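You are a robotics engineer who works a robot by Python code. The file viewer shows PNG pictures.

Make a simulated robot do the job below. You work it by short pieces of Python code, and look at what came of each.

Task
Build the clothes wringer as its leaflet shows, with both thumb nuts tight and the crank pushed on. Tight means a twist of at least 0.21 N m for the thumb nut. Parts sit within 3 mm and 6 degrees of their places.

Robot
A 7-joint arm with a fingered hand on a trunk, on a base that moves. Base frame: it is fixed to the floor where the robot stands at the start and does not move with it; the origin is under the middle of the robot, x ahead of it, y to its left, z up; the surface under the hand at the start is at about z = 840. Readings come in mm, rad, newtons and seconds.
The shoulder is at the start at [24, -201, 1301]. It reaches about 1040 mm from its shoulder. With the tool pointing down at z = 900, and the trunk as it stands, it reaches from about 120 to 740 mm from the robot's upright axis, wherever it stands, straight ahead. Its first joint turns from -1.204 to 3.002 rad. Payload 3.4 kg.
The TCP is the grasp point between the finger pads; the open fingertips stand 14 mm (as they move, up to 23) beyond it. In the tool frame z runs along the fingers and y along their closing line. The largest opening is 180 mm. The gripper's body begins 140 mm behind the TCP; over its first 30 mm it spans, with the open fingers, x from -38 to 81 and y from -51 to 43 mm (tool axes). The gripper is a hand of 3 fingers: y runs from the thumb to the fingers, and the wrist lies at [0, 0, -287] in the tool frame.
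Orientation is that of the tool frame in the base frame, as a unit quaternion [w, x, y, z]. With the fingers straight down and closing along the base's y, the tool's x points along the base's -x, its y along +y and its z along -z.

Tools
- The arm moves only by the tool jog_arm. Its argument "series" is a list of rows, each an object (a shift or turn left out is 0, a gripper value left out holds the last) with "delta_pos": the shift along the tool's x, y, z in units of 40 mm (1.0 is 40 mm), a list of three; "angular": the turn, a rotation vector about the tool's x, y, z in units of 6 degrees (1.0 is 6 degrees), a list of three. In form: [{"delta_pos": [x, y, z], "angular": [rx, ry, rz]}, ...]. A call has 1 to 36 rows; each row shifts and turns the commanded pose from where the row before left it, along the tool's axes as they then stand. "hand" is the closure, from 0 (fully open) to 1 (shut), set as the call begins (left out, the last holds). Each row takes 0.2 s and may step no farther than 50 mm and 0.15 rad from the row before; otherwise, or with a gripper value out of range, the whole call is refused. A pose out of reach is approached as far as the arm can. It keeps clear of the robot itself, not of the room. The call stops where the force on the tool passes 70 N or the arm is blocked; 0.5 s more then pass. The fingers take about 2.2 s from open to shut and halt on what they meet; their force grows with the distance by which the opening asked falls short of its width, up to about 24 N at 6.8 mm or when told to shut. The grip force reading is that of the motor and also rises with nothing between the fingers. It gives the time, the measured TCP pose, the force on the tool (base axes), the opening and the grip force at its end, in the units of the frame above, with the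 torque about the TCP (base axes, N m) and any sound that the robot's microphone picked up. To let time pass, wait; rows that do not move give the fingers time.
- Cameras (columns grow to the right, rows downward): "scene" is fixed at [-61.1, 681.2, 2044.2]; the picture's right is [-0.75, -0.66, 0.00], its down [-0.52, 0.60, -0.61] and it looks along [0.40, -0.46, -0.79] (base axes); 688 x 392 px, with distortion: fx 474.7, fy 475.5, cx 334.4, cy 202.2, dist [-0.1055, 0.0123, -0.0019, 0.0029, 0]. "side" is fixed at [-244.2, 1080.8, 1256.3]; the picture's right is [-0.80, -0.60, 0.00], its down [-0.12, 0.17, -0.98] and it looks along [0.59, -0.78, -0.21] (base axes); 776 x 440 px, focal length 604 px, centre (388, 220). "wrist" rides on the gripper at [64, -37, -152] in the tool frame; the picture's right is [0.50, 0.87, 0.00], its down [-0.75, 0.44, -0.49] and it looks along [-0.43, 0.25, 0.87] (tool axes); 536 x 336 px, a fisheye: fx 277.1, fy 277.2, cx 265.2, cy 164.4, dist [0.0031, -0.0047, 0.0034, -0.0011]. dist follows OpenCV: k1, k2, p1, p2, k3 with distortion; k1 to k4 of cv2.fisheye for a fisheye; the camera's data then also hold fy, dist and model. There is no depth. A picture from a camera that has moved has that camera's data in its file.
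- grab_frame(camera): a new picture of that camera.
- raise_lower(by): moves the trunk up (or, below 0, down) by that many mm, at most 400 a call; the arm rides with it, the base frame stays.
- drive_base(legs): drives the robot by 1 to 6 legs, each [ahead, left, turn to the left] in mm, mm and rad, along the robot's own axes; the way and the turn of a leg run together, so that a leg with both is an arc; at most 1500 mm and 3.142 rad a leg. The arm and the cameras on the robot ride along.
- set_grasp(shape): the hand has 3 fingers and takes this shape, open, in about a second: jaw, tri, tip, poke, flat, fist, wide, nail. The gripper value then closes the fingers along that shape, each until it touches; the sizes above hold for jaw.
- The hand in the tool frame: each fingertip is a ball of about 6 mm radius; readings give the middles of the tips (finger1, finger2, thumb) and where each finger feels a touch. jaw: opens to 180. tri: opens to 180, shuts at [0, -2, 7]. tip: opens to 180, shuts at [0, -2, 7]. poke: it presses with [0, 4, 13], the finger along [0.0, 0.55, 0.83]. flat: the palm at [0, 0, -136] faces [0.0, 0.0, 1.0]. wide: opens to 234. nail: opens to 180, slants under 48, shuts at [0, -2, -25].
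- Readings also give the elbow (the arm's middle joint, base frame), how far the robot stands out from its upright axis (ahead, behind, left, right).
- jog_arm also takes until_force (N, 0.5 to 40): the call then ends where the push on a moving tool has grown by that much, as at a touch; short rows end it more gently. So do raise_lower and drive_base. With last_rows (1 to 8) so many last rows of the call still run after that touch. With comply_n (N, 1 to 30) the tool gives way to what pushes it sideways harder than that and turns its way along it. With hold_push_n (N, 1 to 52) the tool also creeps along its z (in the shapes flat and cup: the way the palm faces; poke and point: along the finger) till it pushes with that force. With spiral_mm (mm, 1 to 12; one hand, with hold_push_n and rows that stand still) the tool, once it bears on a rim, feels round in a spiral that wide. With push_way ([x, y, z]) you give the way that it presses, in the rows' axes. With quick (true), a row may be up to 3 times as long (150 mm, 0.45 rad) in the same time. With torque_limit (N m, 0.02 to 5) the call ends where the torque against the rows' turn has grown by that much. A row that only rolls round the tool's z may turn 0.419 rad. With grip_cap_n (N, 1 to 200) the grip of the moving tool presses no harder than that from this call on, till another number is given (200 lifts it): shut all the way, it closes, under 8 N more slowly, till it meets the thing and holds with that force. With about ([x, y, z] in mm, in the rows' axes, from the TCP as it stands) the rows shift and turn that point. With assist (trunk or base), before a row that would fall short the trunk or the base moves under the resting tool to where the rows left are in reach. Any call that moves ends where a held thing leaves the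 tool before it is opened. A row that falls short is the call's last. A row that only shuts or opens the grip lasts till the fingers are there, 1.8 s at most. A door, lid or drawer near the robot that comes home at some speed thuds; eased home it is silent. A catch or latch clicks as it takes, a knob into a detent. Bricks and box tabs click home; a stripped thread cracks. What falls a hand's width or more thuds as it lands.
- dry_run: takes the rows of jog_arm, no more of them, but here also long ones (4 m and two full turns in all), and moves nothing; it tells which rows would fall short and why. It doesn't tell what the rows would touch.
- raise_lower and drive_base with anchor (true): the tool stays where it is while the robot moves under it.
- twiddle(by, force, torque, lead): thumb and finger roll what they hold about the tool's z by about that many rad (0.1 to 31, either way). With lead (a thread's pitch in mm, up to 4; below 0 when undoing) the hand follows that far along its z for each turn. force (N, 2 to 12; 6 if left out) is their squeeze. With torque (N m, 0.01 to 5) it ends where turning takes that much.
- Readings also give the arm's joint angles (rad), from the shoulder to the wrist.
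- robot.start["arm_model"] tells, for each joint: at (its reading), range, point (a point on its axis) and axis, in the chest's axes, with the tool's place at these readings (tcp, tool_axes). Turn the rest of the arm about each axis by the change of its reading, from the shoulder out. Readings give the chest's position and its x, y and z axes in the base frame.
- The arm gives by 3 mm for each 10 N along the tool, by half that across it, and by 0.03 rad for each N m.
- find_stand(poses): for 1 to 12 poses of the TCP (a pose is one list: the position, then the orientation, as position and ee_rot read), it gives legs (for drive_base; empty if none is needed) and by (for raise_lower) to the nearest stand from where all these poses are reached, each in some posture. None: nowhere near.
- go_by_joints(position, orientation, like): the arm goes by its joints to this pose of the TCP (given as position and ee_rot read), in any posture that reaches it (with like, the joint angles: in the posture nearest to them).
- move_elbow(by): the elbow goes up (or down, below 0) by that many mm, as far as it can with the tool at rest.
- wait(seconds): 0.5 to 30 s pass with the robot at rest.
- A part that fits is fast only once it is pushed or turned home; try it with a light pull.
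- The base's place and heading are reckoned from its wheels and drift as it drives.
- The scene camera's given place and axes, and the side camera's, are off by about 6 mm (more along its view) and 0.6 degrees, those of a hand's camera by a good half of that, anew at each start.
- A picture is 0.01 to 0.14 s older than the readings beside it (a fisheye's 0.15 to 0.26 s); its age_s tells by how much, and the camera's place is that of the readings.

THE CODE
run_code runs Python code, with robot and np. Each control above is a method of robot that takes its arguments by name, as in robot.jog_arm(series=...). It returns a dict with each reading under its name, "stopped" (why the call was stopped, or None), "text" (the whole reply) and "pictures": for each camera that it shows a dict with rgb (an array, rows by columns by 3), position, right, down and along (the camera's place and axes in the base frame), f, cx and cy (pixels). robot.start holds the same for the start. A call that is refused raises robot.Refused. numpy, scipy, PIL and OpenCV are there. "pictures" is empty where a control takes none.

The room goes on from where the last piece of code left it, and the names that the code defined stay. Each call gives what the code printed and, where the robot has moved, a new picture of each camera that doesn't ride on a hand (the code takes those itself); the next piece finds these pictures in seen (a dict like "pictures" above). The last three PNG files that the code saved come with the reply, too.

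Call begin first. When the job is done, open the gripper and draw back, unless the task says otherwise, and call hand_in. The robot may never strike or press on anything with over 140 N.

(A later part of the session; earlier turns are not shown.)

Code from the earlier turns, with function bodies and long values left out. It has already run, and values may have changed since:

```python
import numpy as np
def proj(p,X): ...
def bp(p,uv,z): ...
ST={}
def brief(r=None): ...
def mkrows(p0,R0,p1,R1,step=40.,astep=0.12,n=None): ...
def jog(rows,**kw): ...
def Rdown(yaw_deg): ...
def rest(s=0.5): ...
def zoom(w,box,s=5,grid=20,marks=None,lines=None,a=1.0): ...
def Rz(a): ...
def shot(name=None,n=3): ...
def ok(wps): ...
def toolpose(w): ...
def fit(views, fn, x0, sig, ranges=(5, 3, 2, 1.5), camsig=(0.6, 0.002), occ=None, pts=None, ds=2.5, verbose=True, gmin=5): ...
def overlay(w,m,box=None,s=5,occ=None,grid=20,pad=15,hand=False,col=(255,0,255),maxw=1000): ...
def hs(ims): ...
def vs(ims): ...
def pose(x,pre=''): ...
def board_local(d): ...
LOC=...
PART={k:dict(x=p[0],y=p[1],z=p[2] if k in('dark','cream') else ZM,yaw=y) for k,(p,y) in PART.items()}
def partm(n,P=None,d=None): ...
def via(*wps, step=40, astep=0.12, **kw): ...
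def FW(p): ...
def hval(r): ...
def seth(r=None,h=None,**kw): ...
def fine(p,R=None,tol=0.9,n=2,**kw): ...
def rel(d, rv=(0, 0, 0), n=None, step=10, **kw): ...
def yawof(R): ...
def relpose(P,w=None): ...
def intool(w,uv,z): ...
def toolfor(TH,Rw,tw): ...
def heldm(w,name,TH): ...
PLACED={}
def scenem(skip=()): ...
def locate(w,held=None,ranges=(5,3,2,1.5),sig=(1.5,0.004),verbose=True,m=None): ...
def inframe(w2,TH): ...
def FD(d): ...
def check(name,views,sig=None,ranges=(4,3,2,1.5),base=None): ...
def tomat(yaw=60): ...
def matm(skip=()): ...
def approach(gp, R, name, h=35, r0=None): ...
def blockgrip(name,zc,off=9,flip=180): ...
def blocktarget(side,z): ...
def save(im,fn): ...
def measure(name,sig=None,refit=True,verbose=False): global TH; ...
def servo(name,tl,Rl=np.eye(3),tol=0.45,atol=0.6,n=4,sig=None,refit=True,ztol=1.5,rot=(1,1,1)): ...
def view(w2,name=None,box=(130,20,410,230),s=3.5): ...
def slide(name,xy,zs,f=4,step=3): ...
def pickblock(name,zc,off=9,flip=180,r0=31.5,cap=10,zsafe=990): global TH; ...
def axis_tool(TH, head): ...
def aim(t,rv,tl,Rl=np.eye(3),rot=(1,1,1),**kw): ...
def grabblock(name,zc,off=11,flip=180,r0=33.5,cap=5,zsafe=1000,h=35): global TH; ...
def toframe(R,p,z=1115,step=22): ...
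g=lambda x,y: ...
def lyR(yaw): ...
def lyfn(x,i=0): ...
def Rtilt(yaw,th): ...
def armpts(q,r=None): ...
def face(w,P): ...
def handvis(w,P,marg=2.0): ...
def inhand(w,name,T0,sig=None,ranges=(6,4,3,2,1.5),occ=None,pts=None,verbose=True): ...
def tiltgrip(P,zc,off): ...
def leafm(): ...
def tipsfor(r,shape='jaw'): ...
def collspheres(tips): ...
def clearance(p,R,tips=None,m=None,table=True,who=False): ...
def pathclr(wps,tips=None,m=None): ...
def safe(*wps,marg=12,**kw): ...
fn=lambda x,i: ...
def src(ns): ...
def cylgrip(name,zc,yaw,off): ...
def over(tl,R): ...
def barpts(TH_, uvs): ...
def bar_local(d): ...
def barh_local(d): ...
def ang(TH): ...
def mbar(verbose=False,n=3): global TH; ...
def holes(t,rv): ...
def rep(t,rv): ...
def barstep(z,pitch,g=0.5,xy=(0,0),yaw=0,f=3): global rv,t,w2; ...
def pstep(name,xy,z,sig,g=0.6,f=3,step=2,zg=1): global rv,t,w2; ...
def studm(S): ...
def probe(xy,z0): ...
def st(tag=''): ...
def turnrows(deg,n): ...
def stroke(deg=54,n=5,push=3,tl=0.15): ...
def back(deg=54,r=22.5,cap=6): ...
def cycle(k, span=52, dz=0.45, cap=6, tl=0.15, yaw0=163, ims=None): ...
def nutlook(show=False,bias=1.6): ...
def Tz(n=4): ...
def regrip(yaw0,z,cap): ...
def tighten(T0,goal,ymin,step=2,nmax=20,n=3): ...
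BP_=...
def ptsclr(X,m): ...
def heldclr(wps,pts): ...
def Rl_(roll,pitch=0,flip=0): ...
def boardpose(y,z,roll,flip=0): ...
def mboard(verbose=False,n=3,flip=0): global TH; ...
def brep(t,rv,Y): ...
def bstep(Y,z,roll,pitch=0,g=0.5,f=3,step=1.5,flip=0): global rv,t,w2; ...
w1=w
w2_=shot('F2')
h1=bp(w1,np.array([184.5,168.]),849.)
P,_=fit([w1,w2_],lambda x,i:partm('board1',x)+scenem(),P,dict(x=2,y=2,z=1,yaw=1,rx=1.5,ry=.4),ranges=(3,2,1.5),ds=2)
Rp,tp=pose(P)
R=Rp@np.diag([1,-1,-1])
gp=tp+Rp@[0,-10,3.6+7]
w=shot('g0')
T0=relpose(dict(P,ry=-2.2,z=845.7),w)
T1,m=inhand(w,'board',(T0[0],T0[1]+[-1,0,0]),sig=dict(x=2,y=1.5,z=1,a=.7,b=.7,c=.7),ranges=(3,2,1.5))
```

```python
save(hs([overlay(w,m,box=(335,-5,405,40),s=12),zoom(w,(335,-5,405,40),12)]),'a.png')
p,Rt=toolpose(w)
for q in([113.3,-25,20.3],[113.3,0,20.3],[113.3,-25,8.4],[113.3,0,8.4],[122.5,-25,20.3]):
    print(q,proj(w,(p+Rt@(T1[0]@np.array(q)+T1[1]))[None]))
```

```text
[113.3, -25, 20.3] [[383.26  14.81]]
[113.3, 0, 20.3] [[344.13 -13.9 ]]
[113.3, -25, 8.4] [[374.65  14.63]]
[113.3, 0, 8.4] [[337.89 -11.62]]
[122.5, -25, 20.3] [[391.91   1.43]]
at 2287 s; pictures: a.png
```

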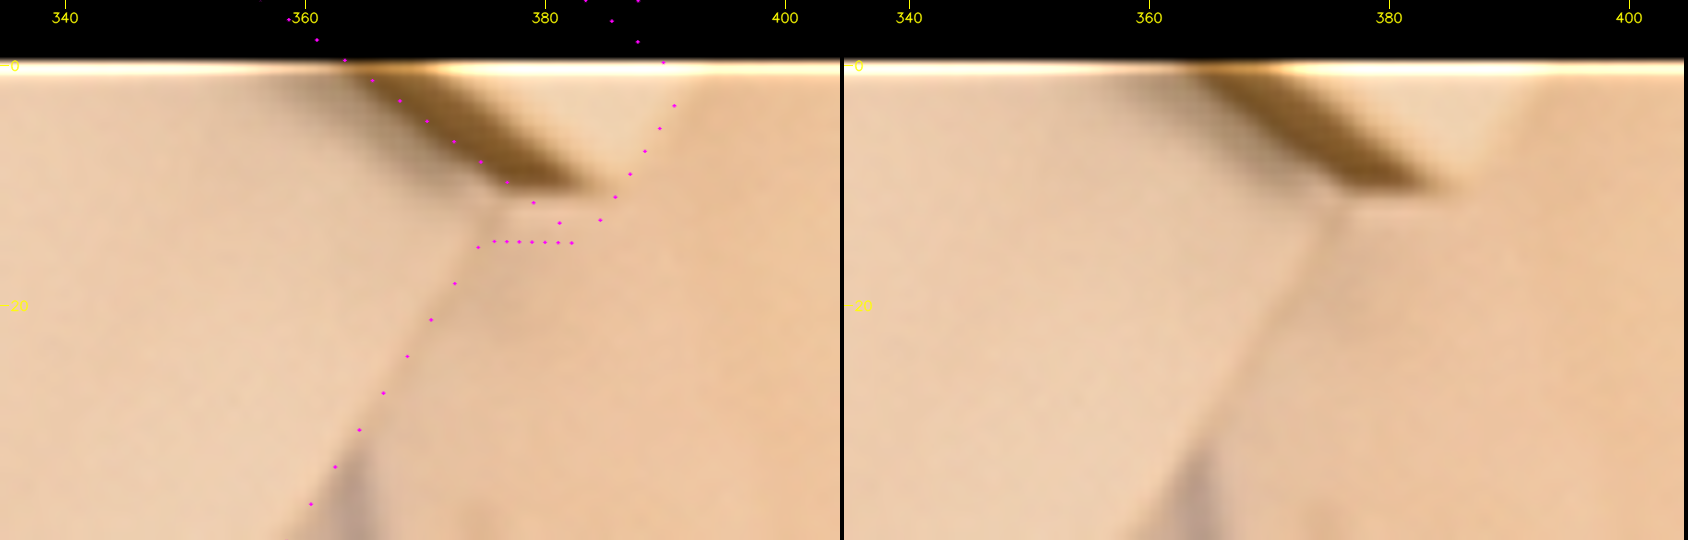

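```python
def board_local2(d):
    m=board_local(d)
    for s in(1,-1): m.seg((s*(d['brx']-d['brw']-0.05),-d['bb'],d['bt']+0.05),(s*(d['brx']-d['brw']-0.05),d['bb'],d['bt']+0.05))
    return m
LOC['board']=board_local2
T1,m=inhand(w,'board',(T0[0],np.array([-10.8,-10.1,10.5])),sig=dict(x=.5,y=1.5,z=1,a=.7,b=.7,c=.7),ranges=(2,1.5,1.5),pts=[([113.3,-25,20.3],np.array([385.5,10.5])),([113.3,-25,8.4],np.array([376.8,10.6]))]);print(T1[1],ang(T1))
im0=overlay(w,m,box=(335,0,405,40),s=10);im1=overlay(w,m,box=(135,240,215,295),s=7.3)
r=jog([{}]*12,hand=1.0,grip_cap_n=5);brief();print(r['fingertips'],r.get('touch'))
tc=r['touch'];T0=(T1[0],np.array([T1[1][0],(tc[0][1]+tc[1][1])/4+tc[2][1]/2,T1[1][2]]))
w=shot('g');TH,m=inhand(w,'board',T0,sig=dict(x=.7,y=2,z=.4,a=.3,b=.3,c=2),ranges=(3,2,1.5));print(TH[1],ang(TH));TB0=TH[1].copy()
rel([0,0,8],step=3)
for i in range(3):
    rest(3);w=shot('g2');TH,m=inhand(w,'board',TH,sig=dict(x=.5,y=1,z=.5,a=1,b=1,c=1),ranges=(2.5,2,1.5));print(TH[1],ang(TH),ST['r']['mean force'],ST['r']['fingertips'],ST['r'].get('touch'),ST['r']['finger_force'])
save(vs([hs([im0,im1]),hs([overlay(w,m,box=(335,0,405,40),s=10),overlay(w,m,box=(135,240,215,295),s=7.3)])]),'a.png')
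```

```text
fit x=-0.12(0.14) y=-0.06(0.05) z=-0.54(0.17) a=0.45(0.35) b=-1.08(0.11) c=-0.04(0.04) | n=378 med=0.26
[-10.92 -10.16   9.96] [ 0.39 -0.51 -0.18]
t=2290.2 p=[499.2, -79.7, 855.3] z=[ 0.02  0.02 -1.  ] y=[ 0.62 -0.79 -0.01] F=[-0.2, 0.0, 0.1] T=[0.02, -0.03, 0.01] w=61.5 ff=5.0 {'mean force': [0.09, -0.5, 0.4], 'touch': [[29.2, 13.2, 6.7], [-24.9, 12.0, 7.2], [-0.1, -37.2, 6.5]], "joints allow a turn about the tool's z of": [0.698, -5.061]}
[[29.0, 16.9, 7.7], [-24.8, 17.0, 7.3], [0.5, -40.6, 7.3]] [[29.2, 13.2, 6.7], [-24.9, 12.0, 7.2], [-0.1, -37.2, 6.5]]
fit x=-0.88(0.32) y=0.18(0.05) z=0.32(0.20) a=0.11(0.24) b=0.15(0.13) c=0.74(0.04) | n=347 med=0.19
[-11.81 -12.12  10.28] [ 0.5  -0.35  0.56]
fit x=-0.38(0.26) y=-0.31(0.05) z=0.30(0.21) a=0.40(0.37) b=0.40(0.14) c=-0.18(0.04) | n=346 med=0.19
[-12.18 -12.43  10.57] [0.91 0.05 0.38] [0.19, -0.27, -0.83] [[29.0, 16.9, 7.7], [-25.2, 16.4, 6.3], [0.0, -42.6, 6.9]] [[28.5, 11.8, 7.2], [-25.0, 11.8, 6.6], [-0.4, -38.2, 7.2]] 5.4
fit x=-0.30(0.23) y=0.00(0.05) z=0.11(0.20) a=0.09(0.37) b=0.07(0.13) c=-0.01(0.04) | n=347 med=0.18
[-12.48 -12.42  10.69] [1.   0.11 0.36] [-0.16, -0.18, -0.8] [[29.0, 16.9, 7.7], [-25.2, 16.4, 6.3], [0.0, -42.6, 6.9]] [[30.0, 12.4, 6.9], [-25.4, 12.3, 7.6], [-0.1, -38.1, 7.4]] 5.8
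fit x=-0.14(0.24) y=0.00(0.05) z=0.03(0.21) a=-0.03(0.37) b=0.01(0.13) c=0.00(0.04) | n=348 med=0.18
[-12.62 -12.42  10.72] [0.98 0.13 0.37] [0.1, 0.22, -1.37] [[29.0, 16.9, 7.7], [-25.2, 16.4, 6.3], [0.0, -42.6, 6.9]] [[29.7, 11.1, 6.7], [-25.6, 12.2, 6.7], [0.3, -37.8, 7.3]] 5.4
at 2302 s; pictures: scene, side, a.png
```

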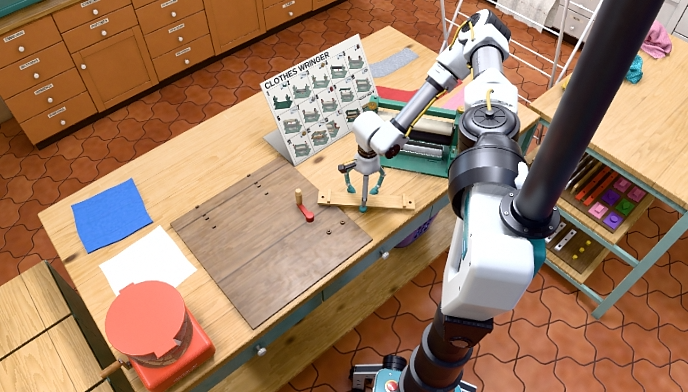

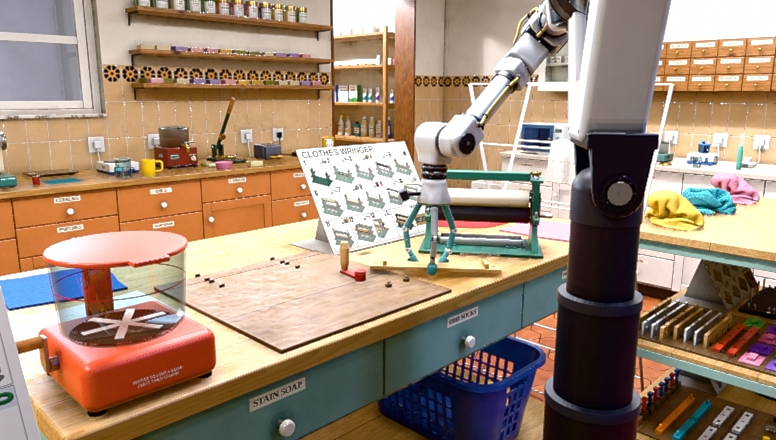

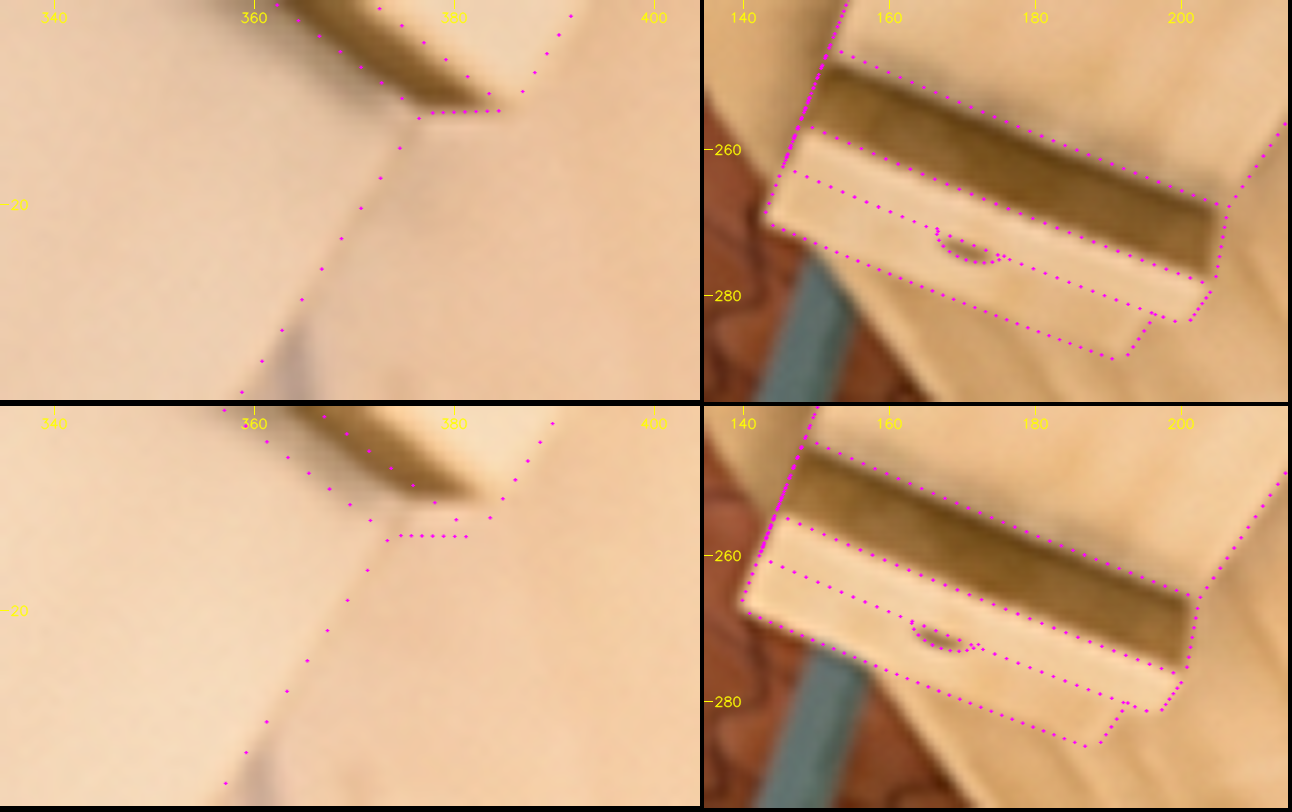

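```python
TB0=np.array([-10.7,-12.4,10.3])
def mboard(verbose=False,n=3,flip=0):
    global TH
    w=shot('last',n=n)
    TH,_=inhand(w,'board',(TH[0],np.array([TB0[0],TH[1][1],TH[1][2]])),sig=dict(x=.06,y=1,z=.5,a=1,b=1,c=1),ranges=(3,2,1.5),verbose=verbose)
    w2=locate(w,('board',TH),verbose=verbose);t,rv=inframe(w2,(TH[0]@Rz(flip),TH[1]));return t,rv,w2
TH,m=inhand(w,'board',(TH[0],TB0),sig=dict(x=.06,y=1,z=.5,a=1,b=1,c=1),ranges=(3,2,1.5));print(TH[1],ang(TH))
wps=[(ST['p']+[0,-10,30],None),boardpose(-170,930,0,180),boardpose(-130,975,3,180),boardpose(-82,975,5.5,180)]
print(pathclr(wps),heldclr(wps,BP_),ok(wps),yawof(wps[-1][1]))
if pathclr(wps).min()>10 and heldclr(wps,BP_).min()>10:
    via(*wps,step=9,astep=0.03);rest(1)
    t,rv,w2=mboard(True,flip=180);print(t,rv,TH[1],ang(TH),ST['r']['elbow'])
    save(view(w2,'board',box=(60,0,480,310),s=3.6),'a.png')
```

```text
fit x=-0.00(0.06) y=-0.05(0.05) z=-0.07(0.21) a=0.23(0.36) b=-0.31(0.12) c=0.02(0.04) | n=348 med=0.21
[-10.7  -12.45  10.23] [ 1.21 -0.19  0.39]
[95.01 71.26 65.71 22.92] [46.21 57.66 34.42 19.54] True -62.60206409886303
fit x=-0.00(0.06) y=0.03(0.05) z=-0.11(0.20) a=-0.06(0.34) b=0.15(0.10) c=0.10(0.03) | n=345 med=0.19
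fit  | n=867 med=0.42
[  0.12 -82.44 975.46] [5.9  0.39 0.06] [-10.7  -12.43  10.12] [ 1.15 -0.04  0.48] [154.3, -349.6, 1453.8]
at 2311 s; pictures: scene, side, a.png
```

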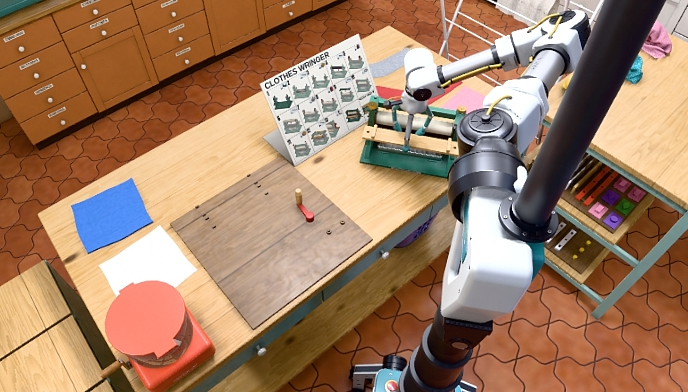

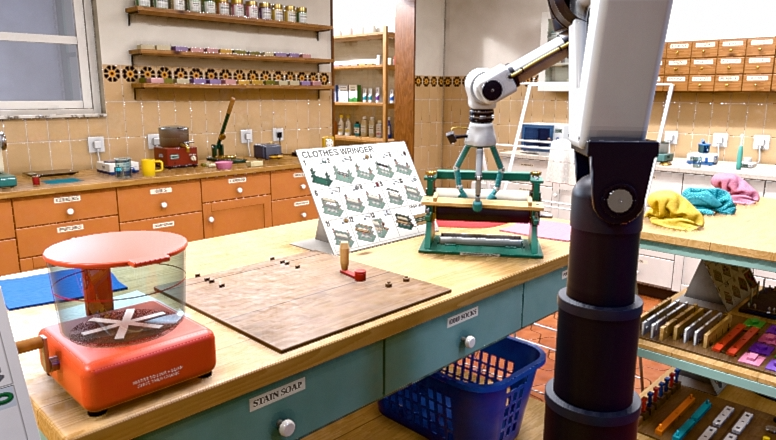

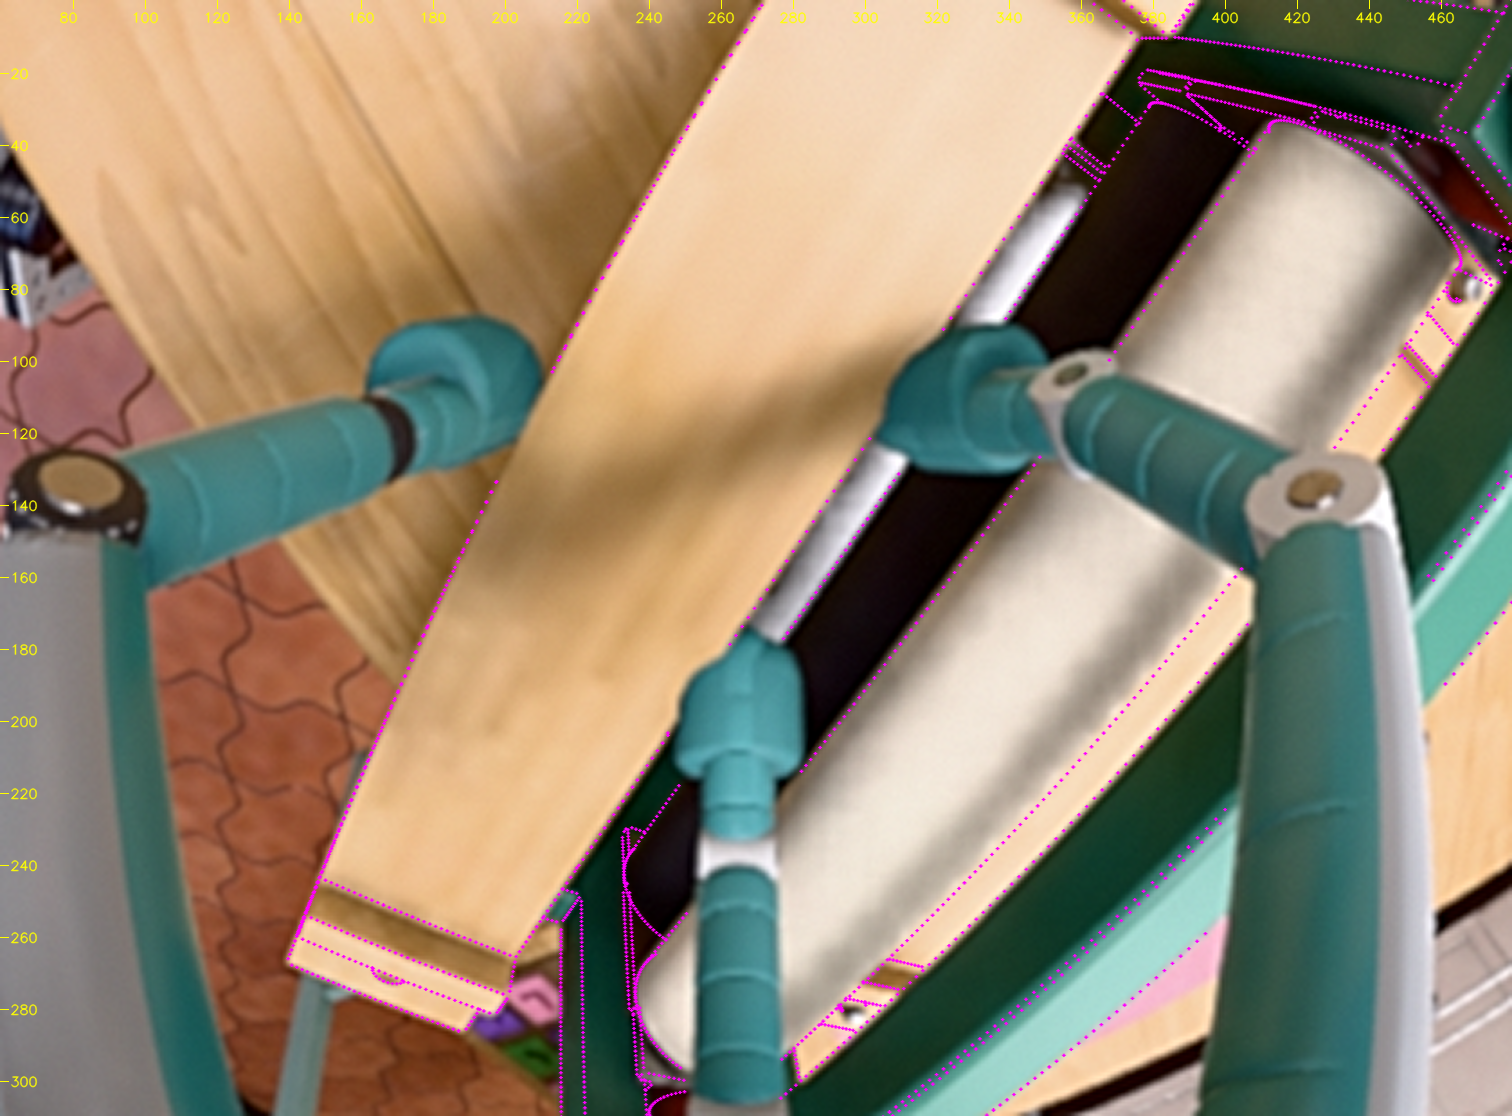

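```python
Y=-66.1
for z in(955,949,946):
    p,R=boardpose(Y,z,5.3,180);print(z,clearance(p,R,who=True),np.degrees(np.arccos(-R[2,2])))
H,s=bstep(Y,963,5.3,g=1,step=4,flip=180)
for i in range(4):
    H,s=bstep(Y,960.5,5.3,flip=180)
    if np.abs(H[:,:2]).max()<0.7: break
for z in(958.5,957,955.5,954,952.5,951):
    H,s=bstep(Y,z,5.3,flip=180)
    if s or ST['r']['mean force'][2]>0: break
save(view(w2,'board',box=(120,190,260,300),s=8),'a.png')
```

```text
955 (np.float64(1.5930324772766085), (59, [50.0, 29.0, -23.0], [550.0, -295.0, 993.0])) 6.448679743697263
949 (np.float64(0.41149157197708064), (59, [50.0, 29.0, -23.0], [550.0, -295.0, 987.0])) 6.448679743697263
946 (np.float64(-0.1792788806727117), (59, [50.0, 29.0, -23.0], [550.0, -295.0, 984.0])) 6.448679743697263
rv [6.21 0.28 0.07] L [ -0.54   0.93 963.01] R [ -0.59   1.33 961.7 ] F [-0.03, 0.16, -1.21] T [-0.02, -0.01, 0.02] TH [-10.7  -12.49   9.68] [0.83 0.13 0.45]
rv [5.54 0.13 0.05] L [ -0.17   0.06 961.1 ] R [ -0.22   0.32 960.49] F [0.05, -0.07, -1.11] T [-0.04, 0.0, 0.0] TH [-10.7  -12.52   9.73] [0.96 0.1  0.45]
rv [5.55 0.11 0.03] L [ -0.56   0.31 958.67] R [ -0.6    0.46 958.15] F [0.47, -0.51, -1.09] T [-0.02, 0.0, 0.0] TH [-10.7  -12.52   9.79] [0.97 0.09 0.45]
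rv [5.48 0.08 0.03] L [ -0.24  -0.26 957.05] R [ -0.28  -0.08 956.68] F [0.48, 0.07, -1.19] T [-0.01, -0.06, -0.01] TH [-10.7  -12.53   9.8 ] [1.   0.09 0.45]
rv [ 4.99  0.07 -0.01] L [  0.11  -0.   955.55] R [  0.07  -0.03 955.21] F [0.06, -0.09, -1.17] T [0.0, -0.03, -0.04] TH [-10.7  -12.53   9.9 ] [1.02 0.11 0.51]
rv [ 5.01  0.25 -0.01] L [  0.14   0.04 955.47] R [  0.09   0.06 954.25] F [0.58, -0.69, -0.36] T [-0.02, -0.02, 0.01] TH [-10.7  -12.34   9.93] [1.   0.33 0.49]
rv [ 5.57 -0.34 -0.03] L [ -0.44   0.61 951.24] R [ -0.49   0.39 952.89] F [-0.04, 0.31, -0.92] T [0.01, -0.02, 0.02] TH [-10.7  -12.55  10.02] [0.98 0.09 0.53]
rv [ 5.62 -0.35 -0.09] L [  0.06   0.75 950.22] R [  0.01   0.21 951.87] F [0.76, -1.21, -0.48] T [-0.04, -0.03, 0.02] TH [-10.7  -12.31  10.07] [0.92 0.08 0.56]
at 2326 s; pictures: scene, side, a.png
```

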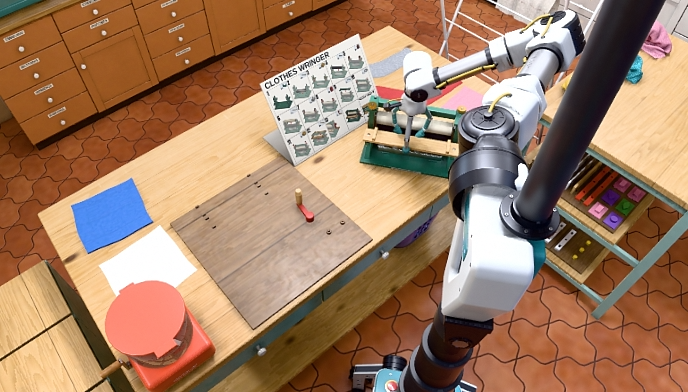

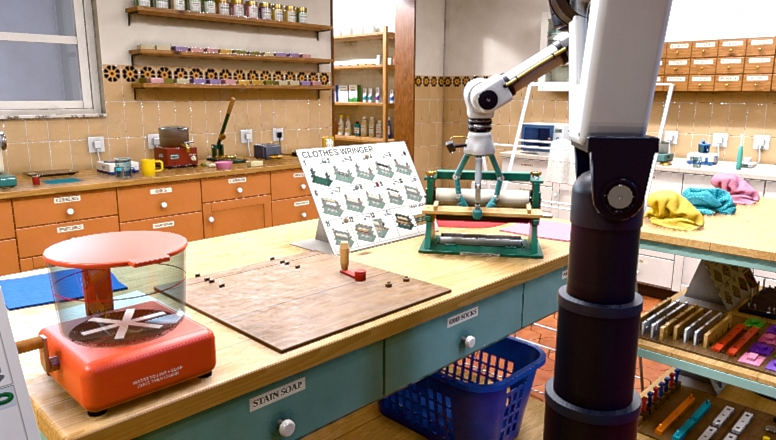

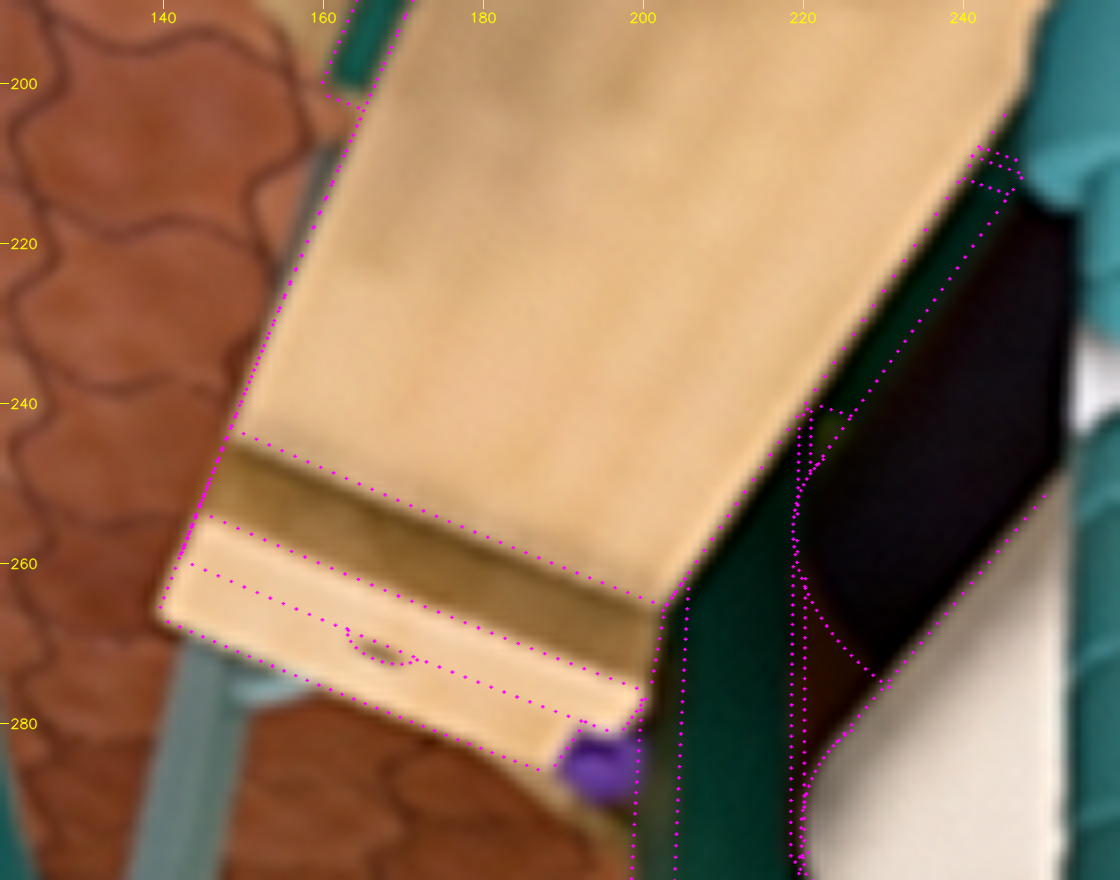

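```python
for z in(949.3,947.6):
    H,s=bstep(Y+0.4,z,5,g=0.5,f=3.5,flip=180)
    if s or ST['r']['mean force'][2]>1 or np.hypot(*ST['r']['mean force'][:2])>3: break
print(ST['r']['touch'])
jog([{}]+mkrows(ST['p'],ST['R'],ST['p']+FD([0,-1.5,0]),ST['R'],n=2)+[{}]*4,hand=hval(44));rest();brief();print(ST['r']['fingertips'],ST['r'].get('touch'))
t_=shot('r1')
r=rel(FD([0,-1.0,12]),step=3,until_force=4);brief()
r=rel(FD([0,-22,25]),step=5,until_force=4);brief()
if not r['stopped']:
    rel(FD([0,-10,40]),step=10,until_force=4)
    PLACED['board1']=(np.eye(3),np.array([0,-66.1,943.4]))
    w=shot('c_b1');x,ws,m,o=check('board1',[w],sig=dict(x=1,y=1,z=3,a=3,b=1,c=.5))
    save(overlay(ws[0],m+o,box=(60,0,480,310),s=3.6,maxw=1700),'a.png')
```

```text
rv [ 5.02 -0.27 -0.12] L [  0.02   0.41 949.19] R [ -0.02  -0.23 950.46] F [1.48, -1.92, 1.68] T [-0.09, 0.01, -0.06] TH [-10.7  -12.07   9.89] [ 1.02 -0.06  0.49]
[[29.6, 12.8, 7.1], [-25.5, 13.4, 7.0], [0.5, -37.1, 6.0]]
t=2331.5 p=[490.3, -294.2, 961.4] z=[ 0.04 -0.08 -1.  ] y=[ 0.46 -0.89  0.09] F=[-2.9, 2.8, 1.7] T=[-0.09, -0.03, -0.14] w=75.7 ff=0.0 {'mean force': [-2.7, 1.92, 1.25], 'touch': [[56.6, 38.9, -22.9], [-55.3, 37.1, -21.9], None]}
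[[37.4, 22.2, 7.8], [-37.5, 21.8, 6.6], [-0.2, -45.2, 6.6]] [[56.6, 38.9, -22.9], [-55.3, 37.1, -21.9], None]
t=2333.5 p=[492.4, -294.3, 973.6] z=[ 0.04 -0.08 -1.  ] y=[ 0.46 -0.88  0.09] F=[0.0, -0.1, 0.2] T=[-0.03, 0.02, -0.02] w=76.0 ff=0.0 {"joints allow a turn about the tool's z of": [1.396, -4.712]}
t=2336.0 p=[480.8, -274.5, 997.8] z=[ 0.04 -0.08 -1.  ] y=[ 0.46 -0.88  0.09] F=[0.1, -0.6, 0.5] T=[0.0, -0.02, -0.01] w=76.0 ff=0.1 {"joints allow a turn about the tool's z of": [1.222, -4.887]}
fit x=0.55(0.13) y=-65.97(0.15) z=943.44(0.36) a=1.01(0.52) b=-0.30(0.22) c=-0.15(0.08) | n=441 med=0.27
at 2339 s; pictures: scene, side, a.png
```

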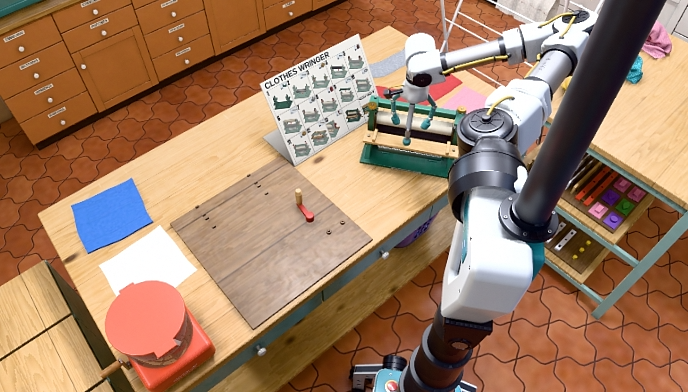

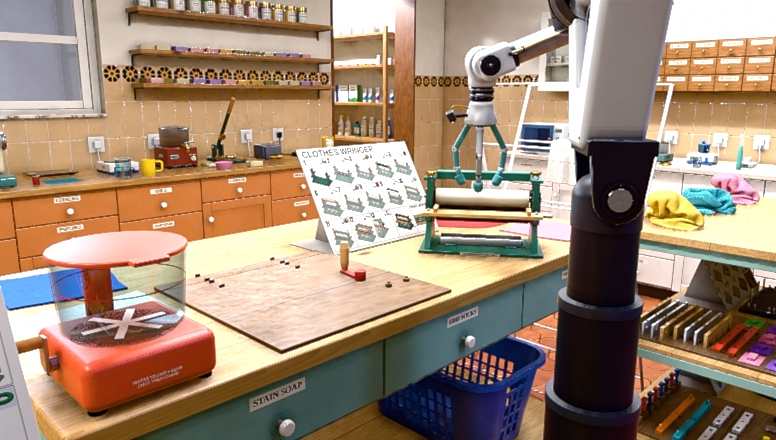

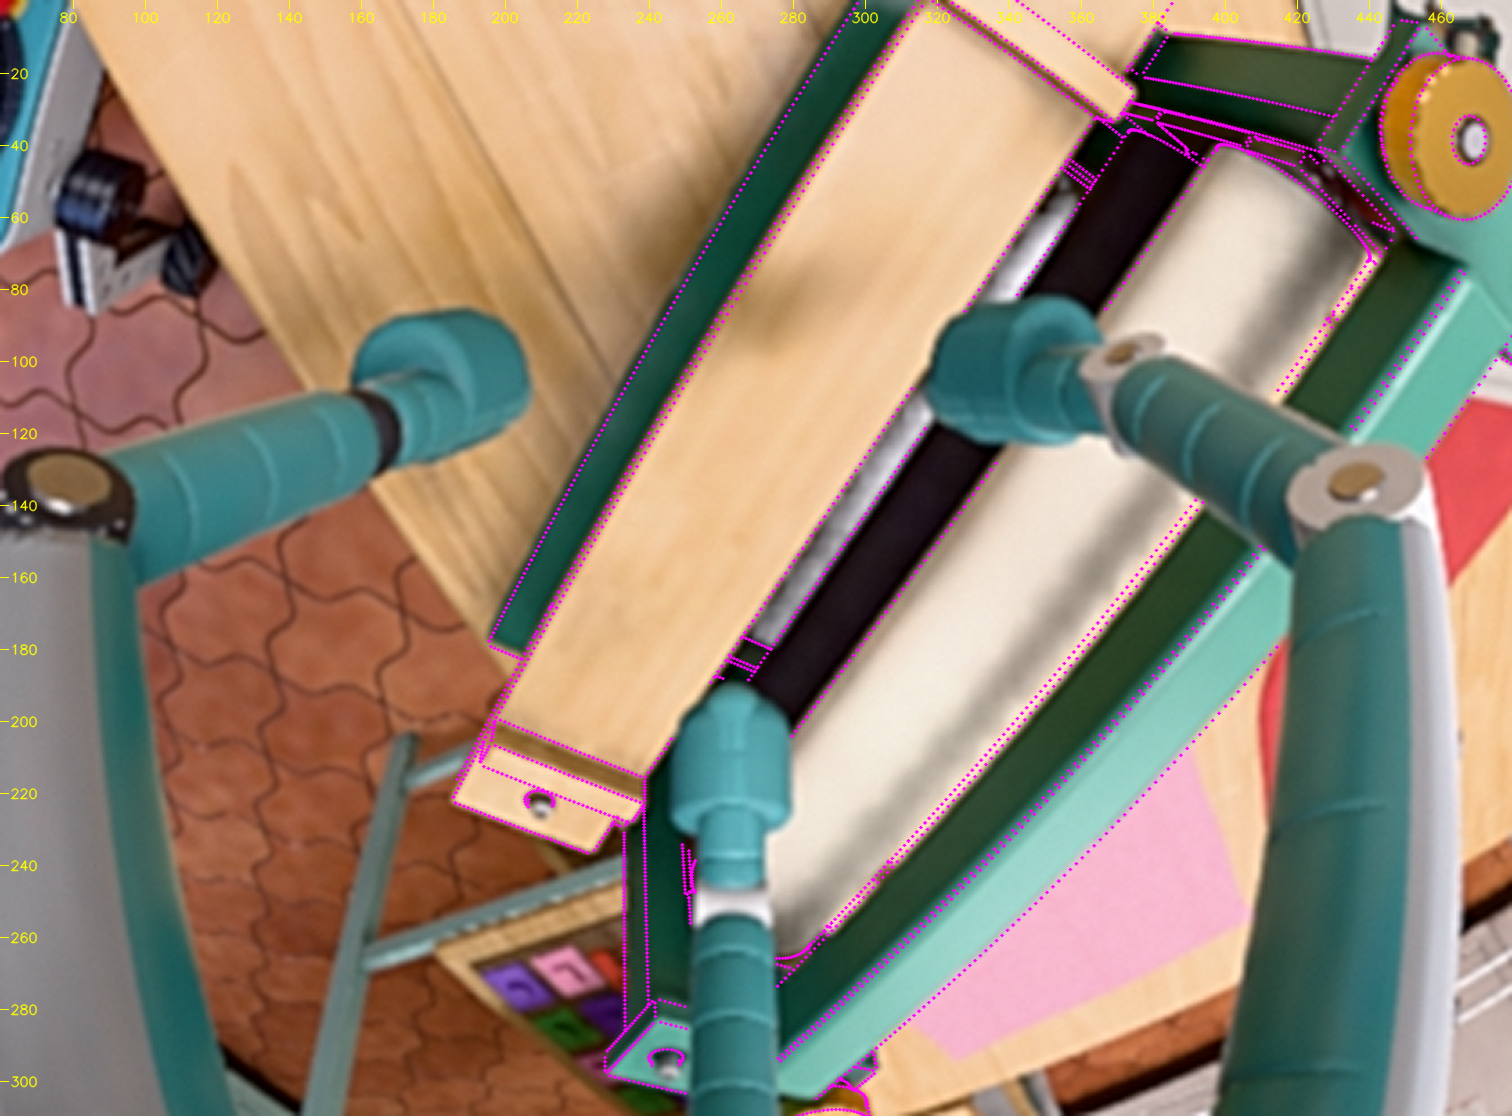

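```python
PLACED['board1']=(np.eye(3),np.array([0.3,-66.0,943.4]))
safe((ST['p']+FD([0,-30,60]),Rdown(-63)),(FW([230,-60,1110]),Rdown(-40)),marg=10);rest();wA=shot('R1');print(ST['r']['elbow'],ST['r']['joint angles'])
safe((FW([260,20,1110]),Rdown(-40)),marg=10);rest();wB=shot('R2')
sc=robot.grab_frame(camera='scene')['pictures']['scene'];sd=robot.grab_frame(camera='side')['pictures']['side']
save(zoom(wA,(0,0,536,336),3),'a.png');save(zoom(wB,(0,0,536,336),3),'b.png')
for uv in((531,108),(600,153),(687,210),(560,78)):
    print(uv,[bp(sc,np.array(uv,float),z).round(0) for z in(800,850,900)])
```

```text
[162.9, -220.9, 1706.8] [0.333, 2.576, -1.674, 2.152, 2.494, -0.475, 0.148]
(531, 108) [array([ 289., -913.,  800.]), array([ 275., -849.,  850.]), array([ 261., -785.,  900.])]
(600, 153) [array([ -24., -862.,  800.]), array([ -25., -800.,  850.]), array([ -27., -738.,  900.])]
(687, 210) [array([-371., -813.,  800.]), array([-359., -753.,  850.]), array([-346., -693.,  900.])]
(560, 78) [array([  281., -1181.,   800.]), array([  267., -1106.,   850.]), array([  254., -1031.,   900.])]
at 2345 s; pictures: scene, side, a.png, b.png
```

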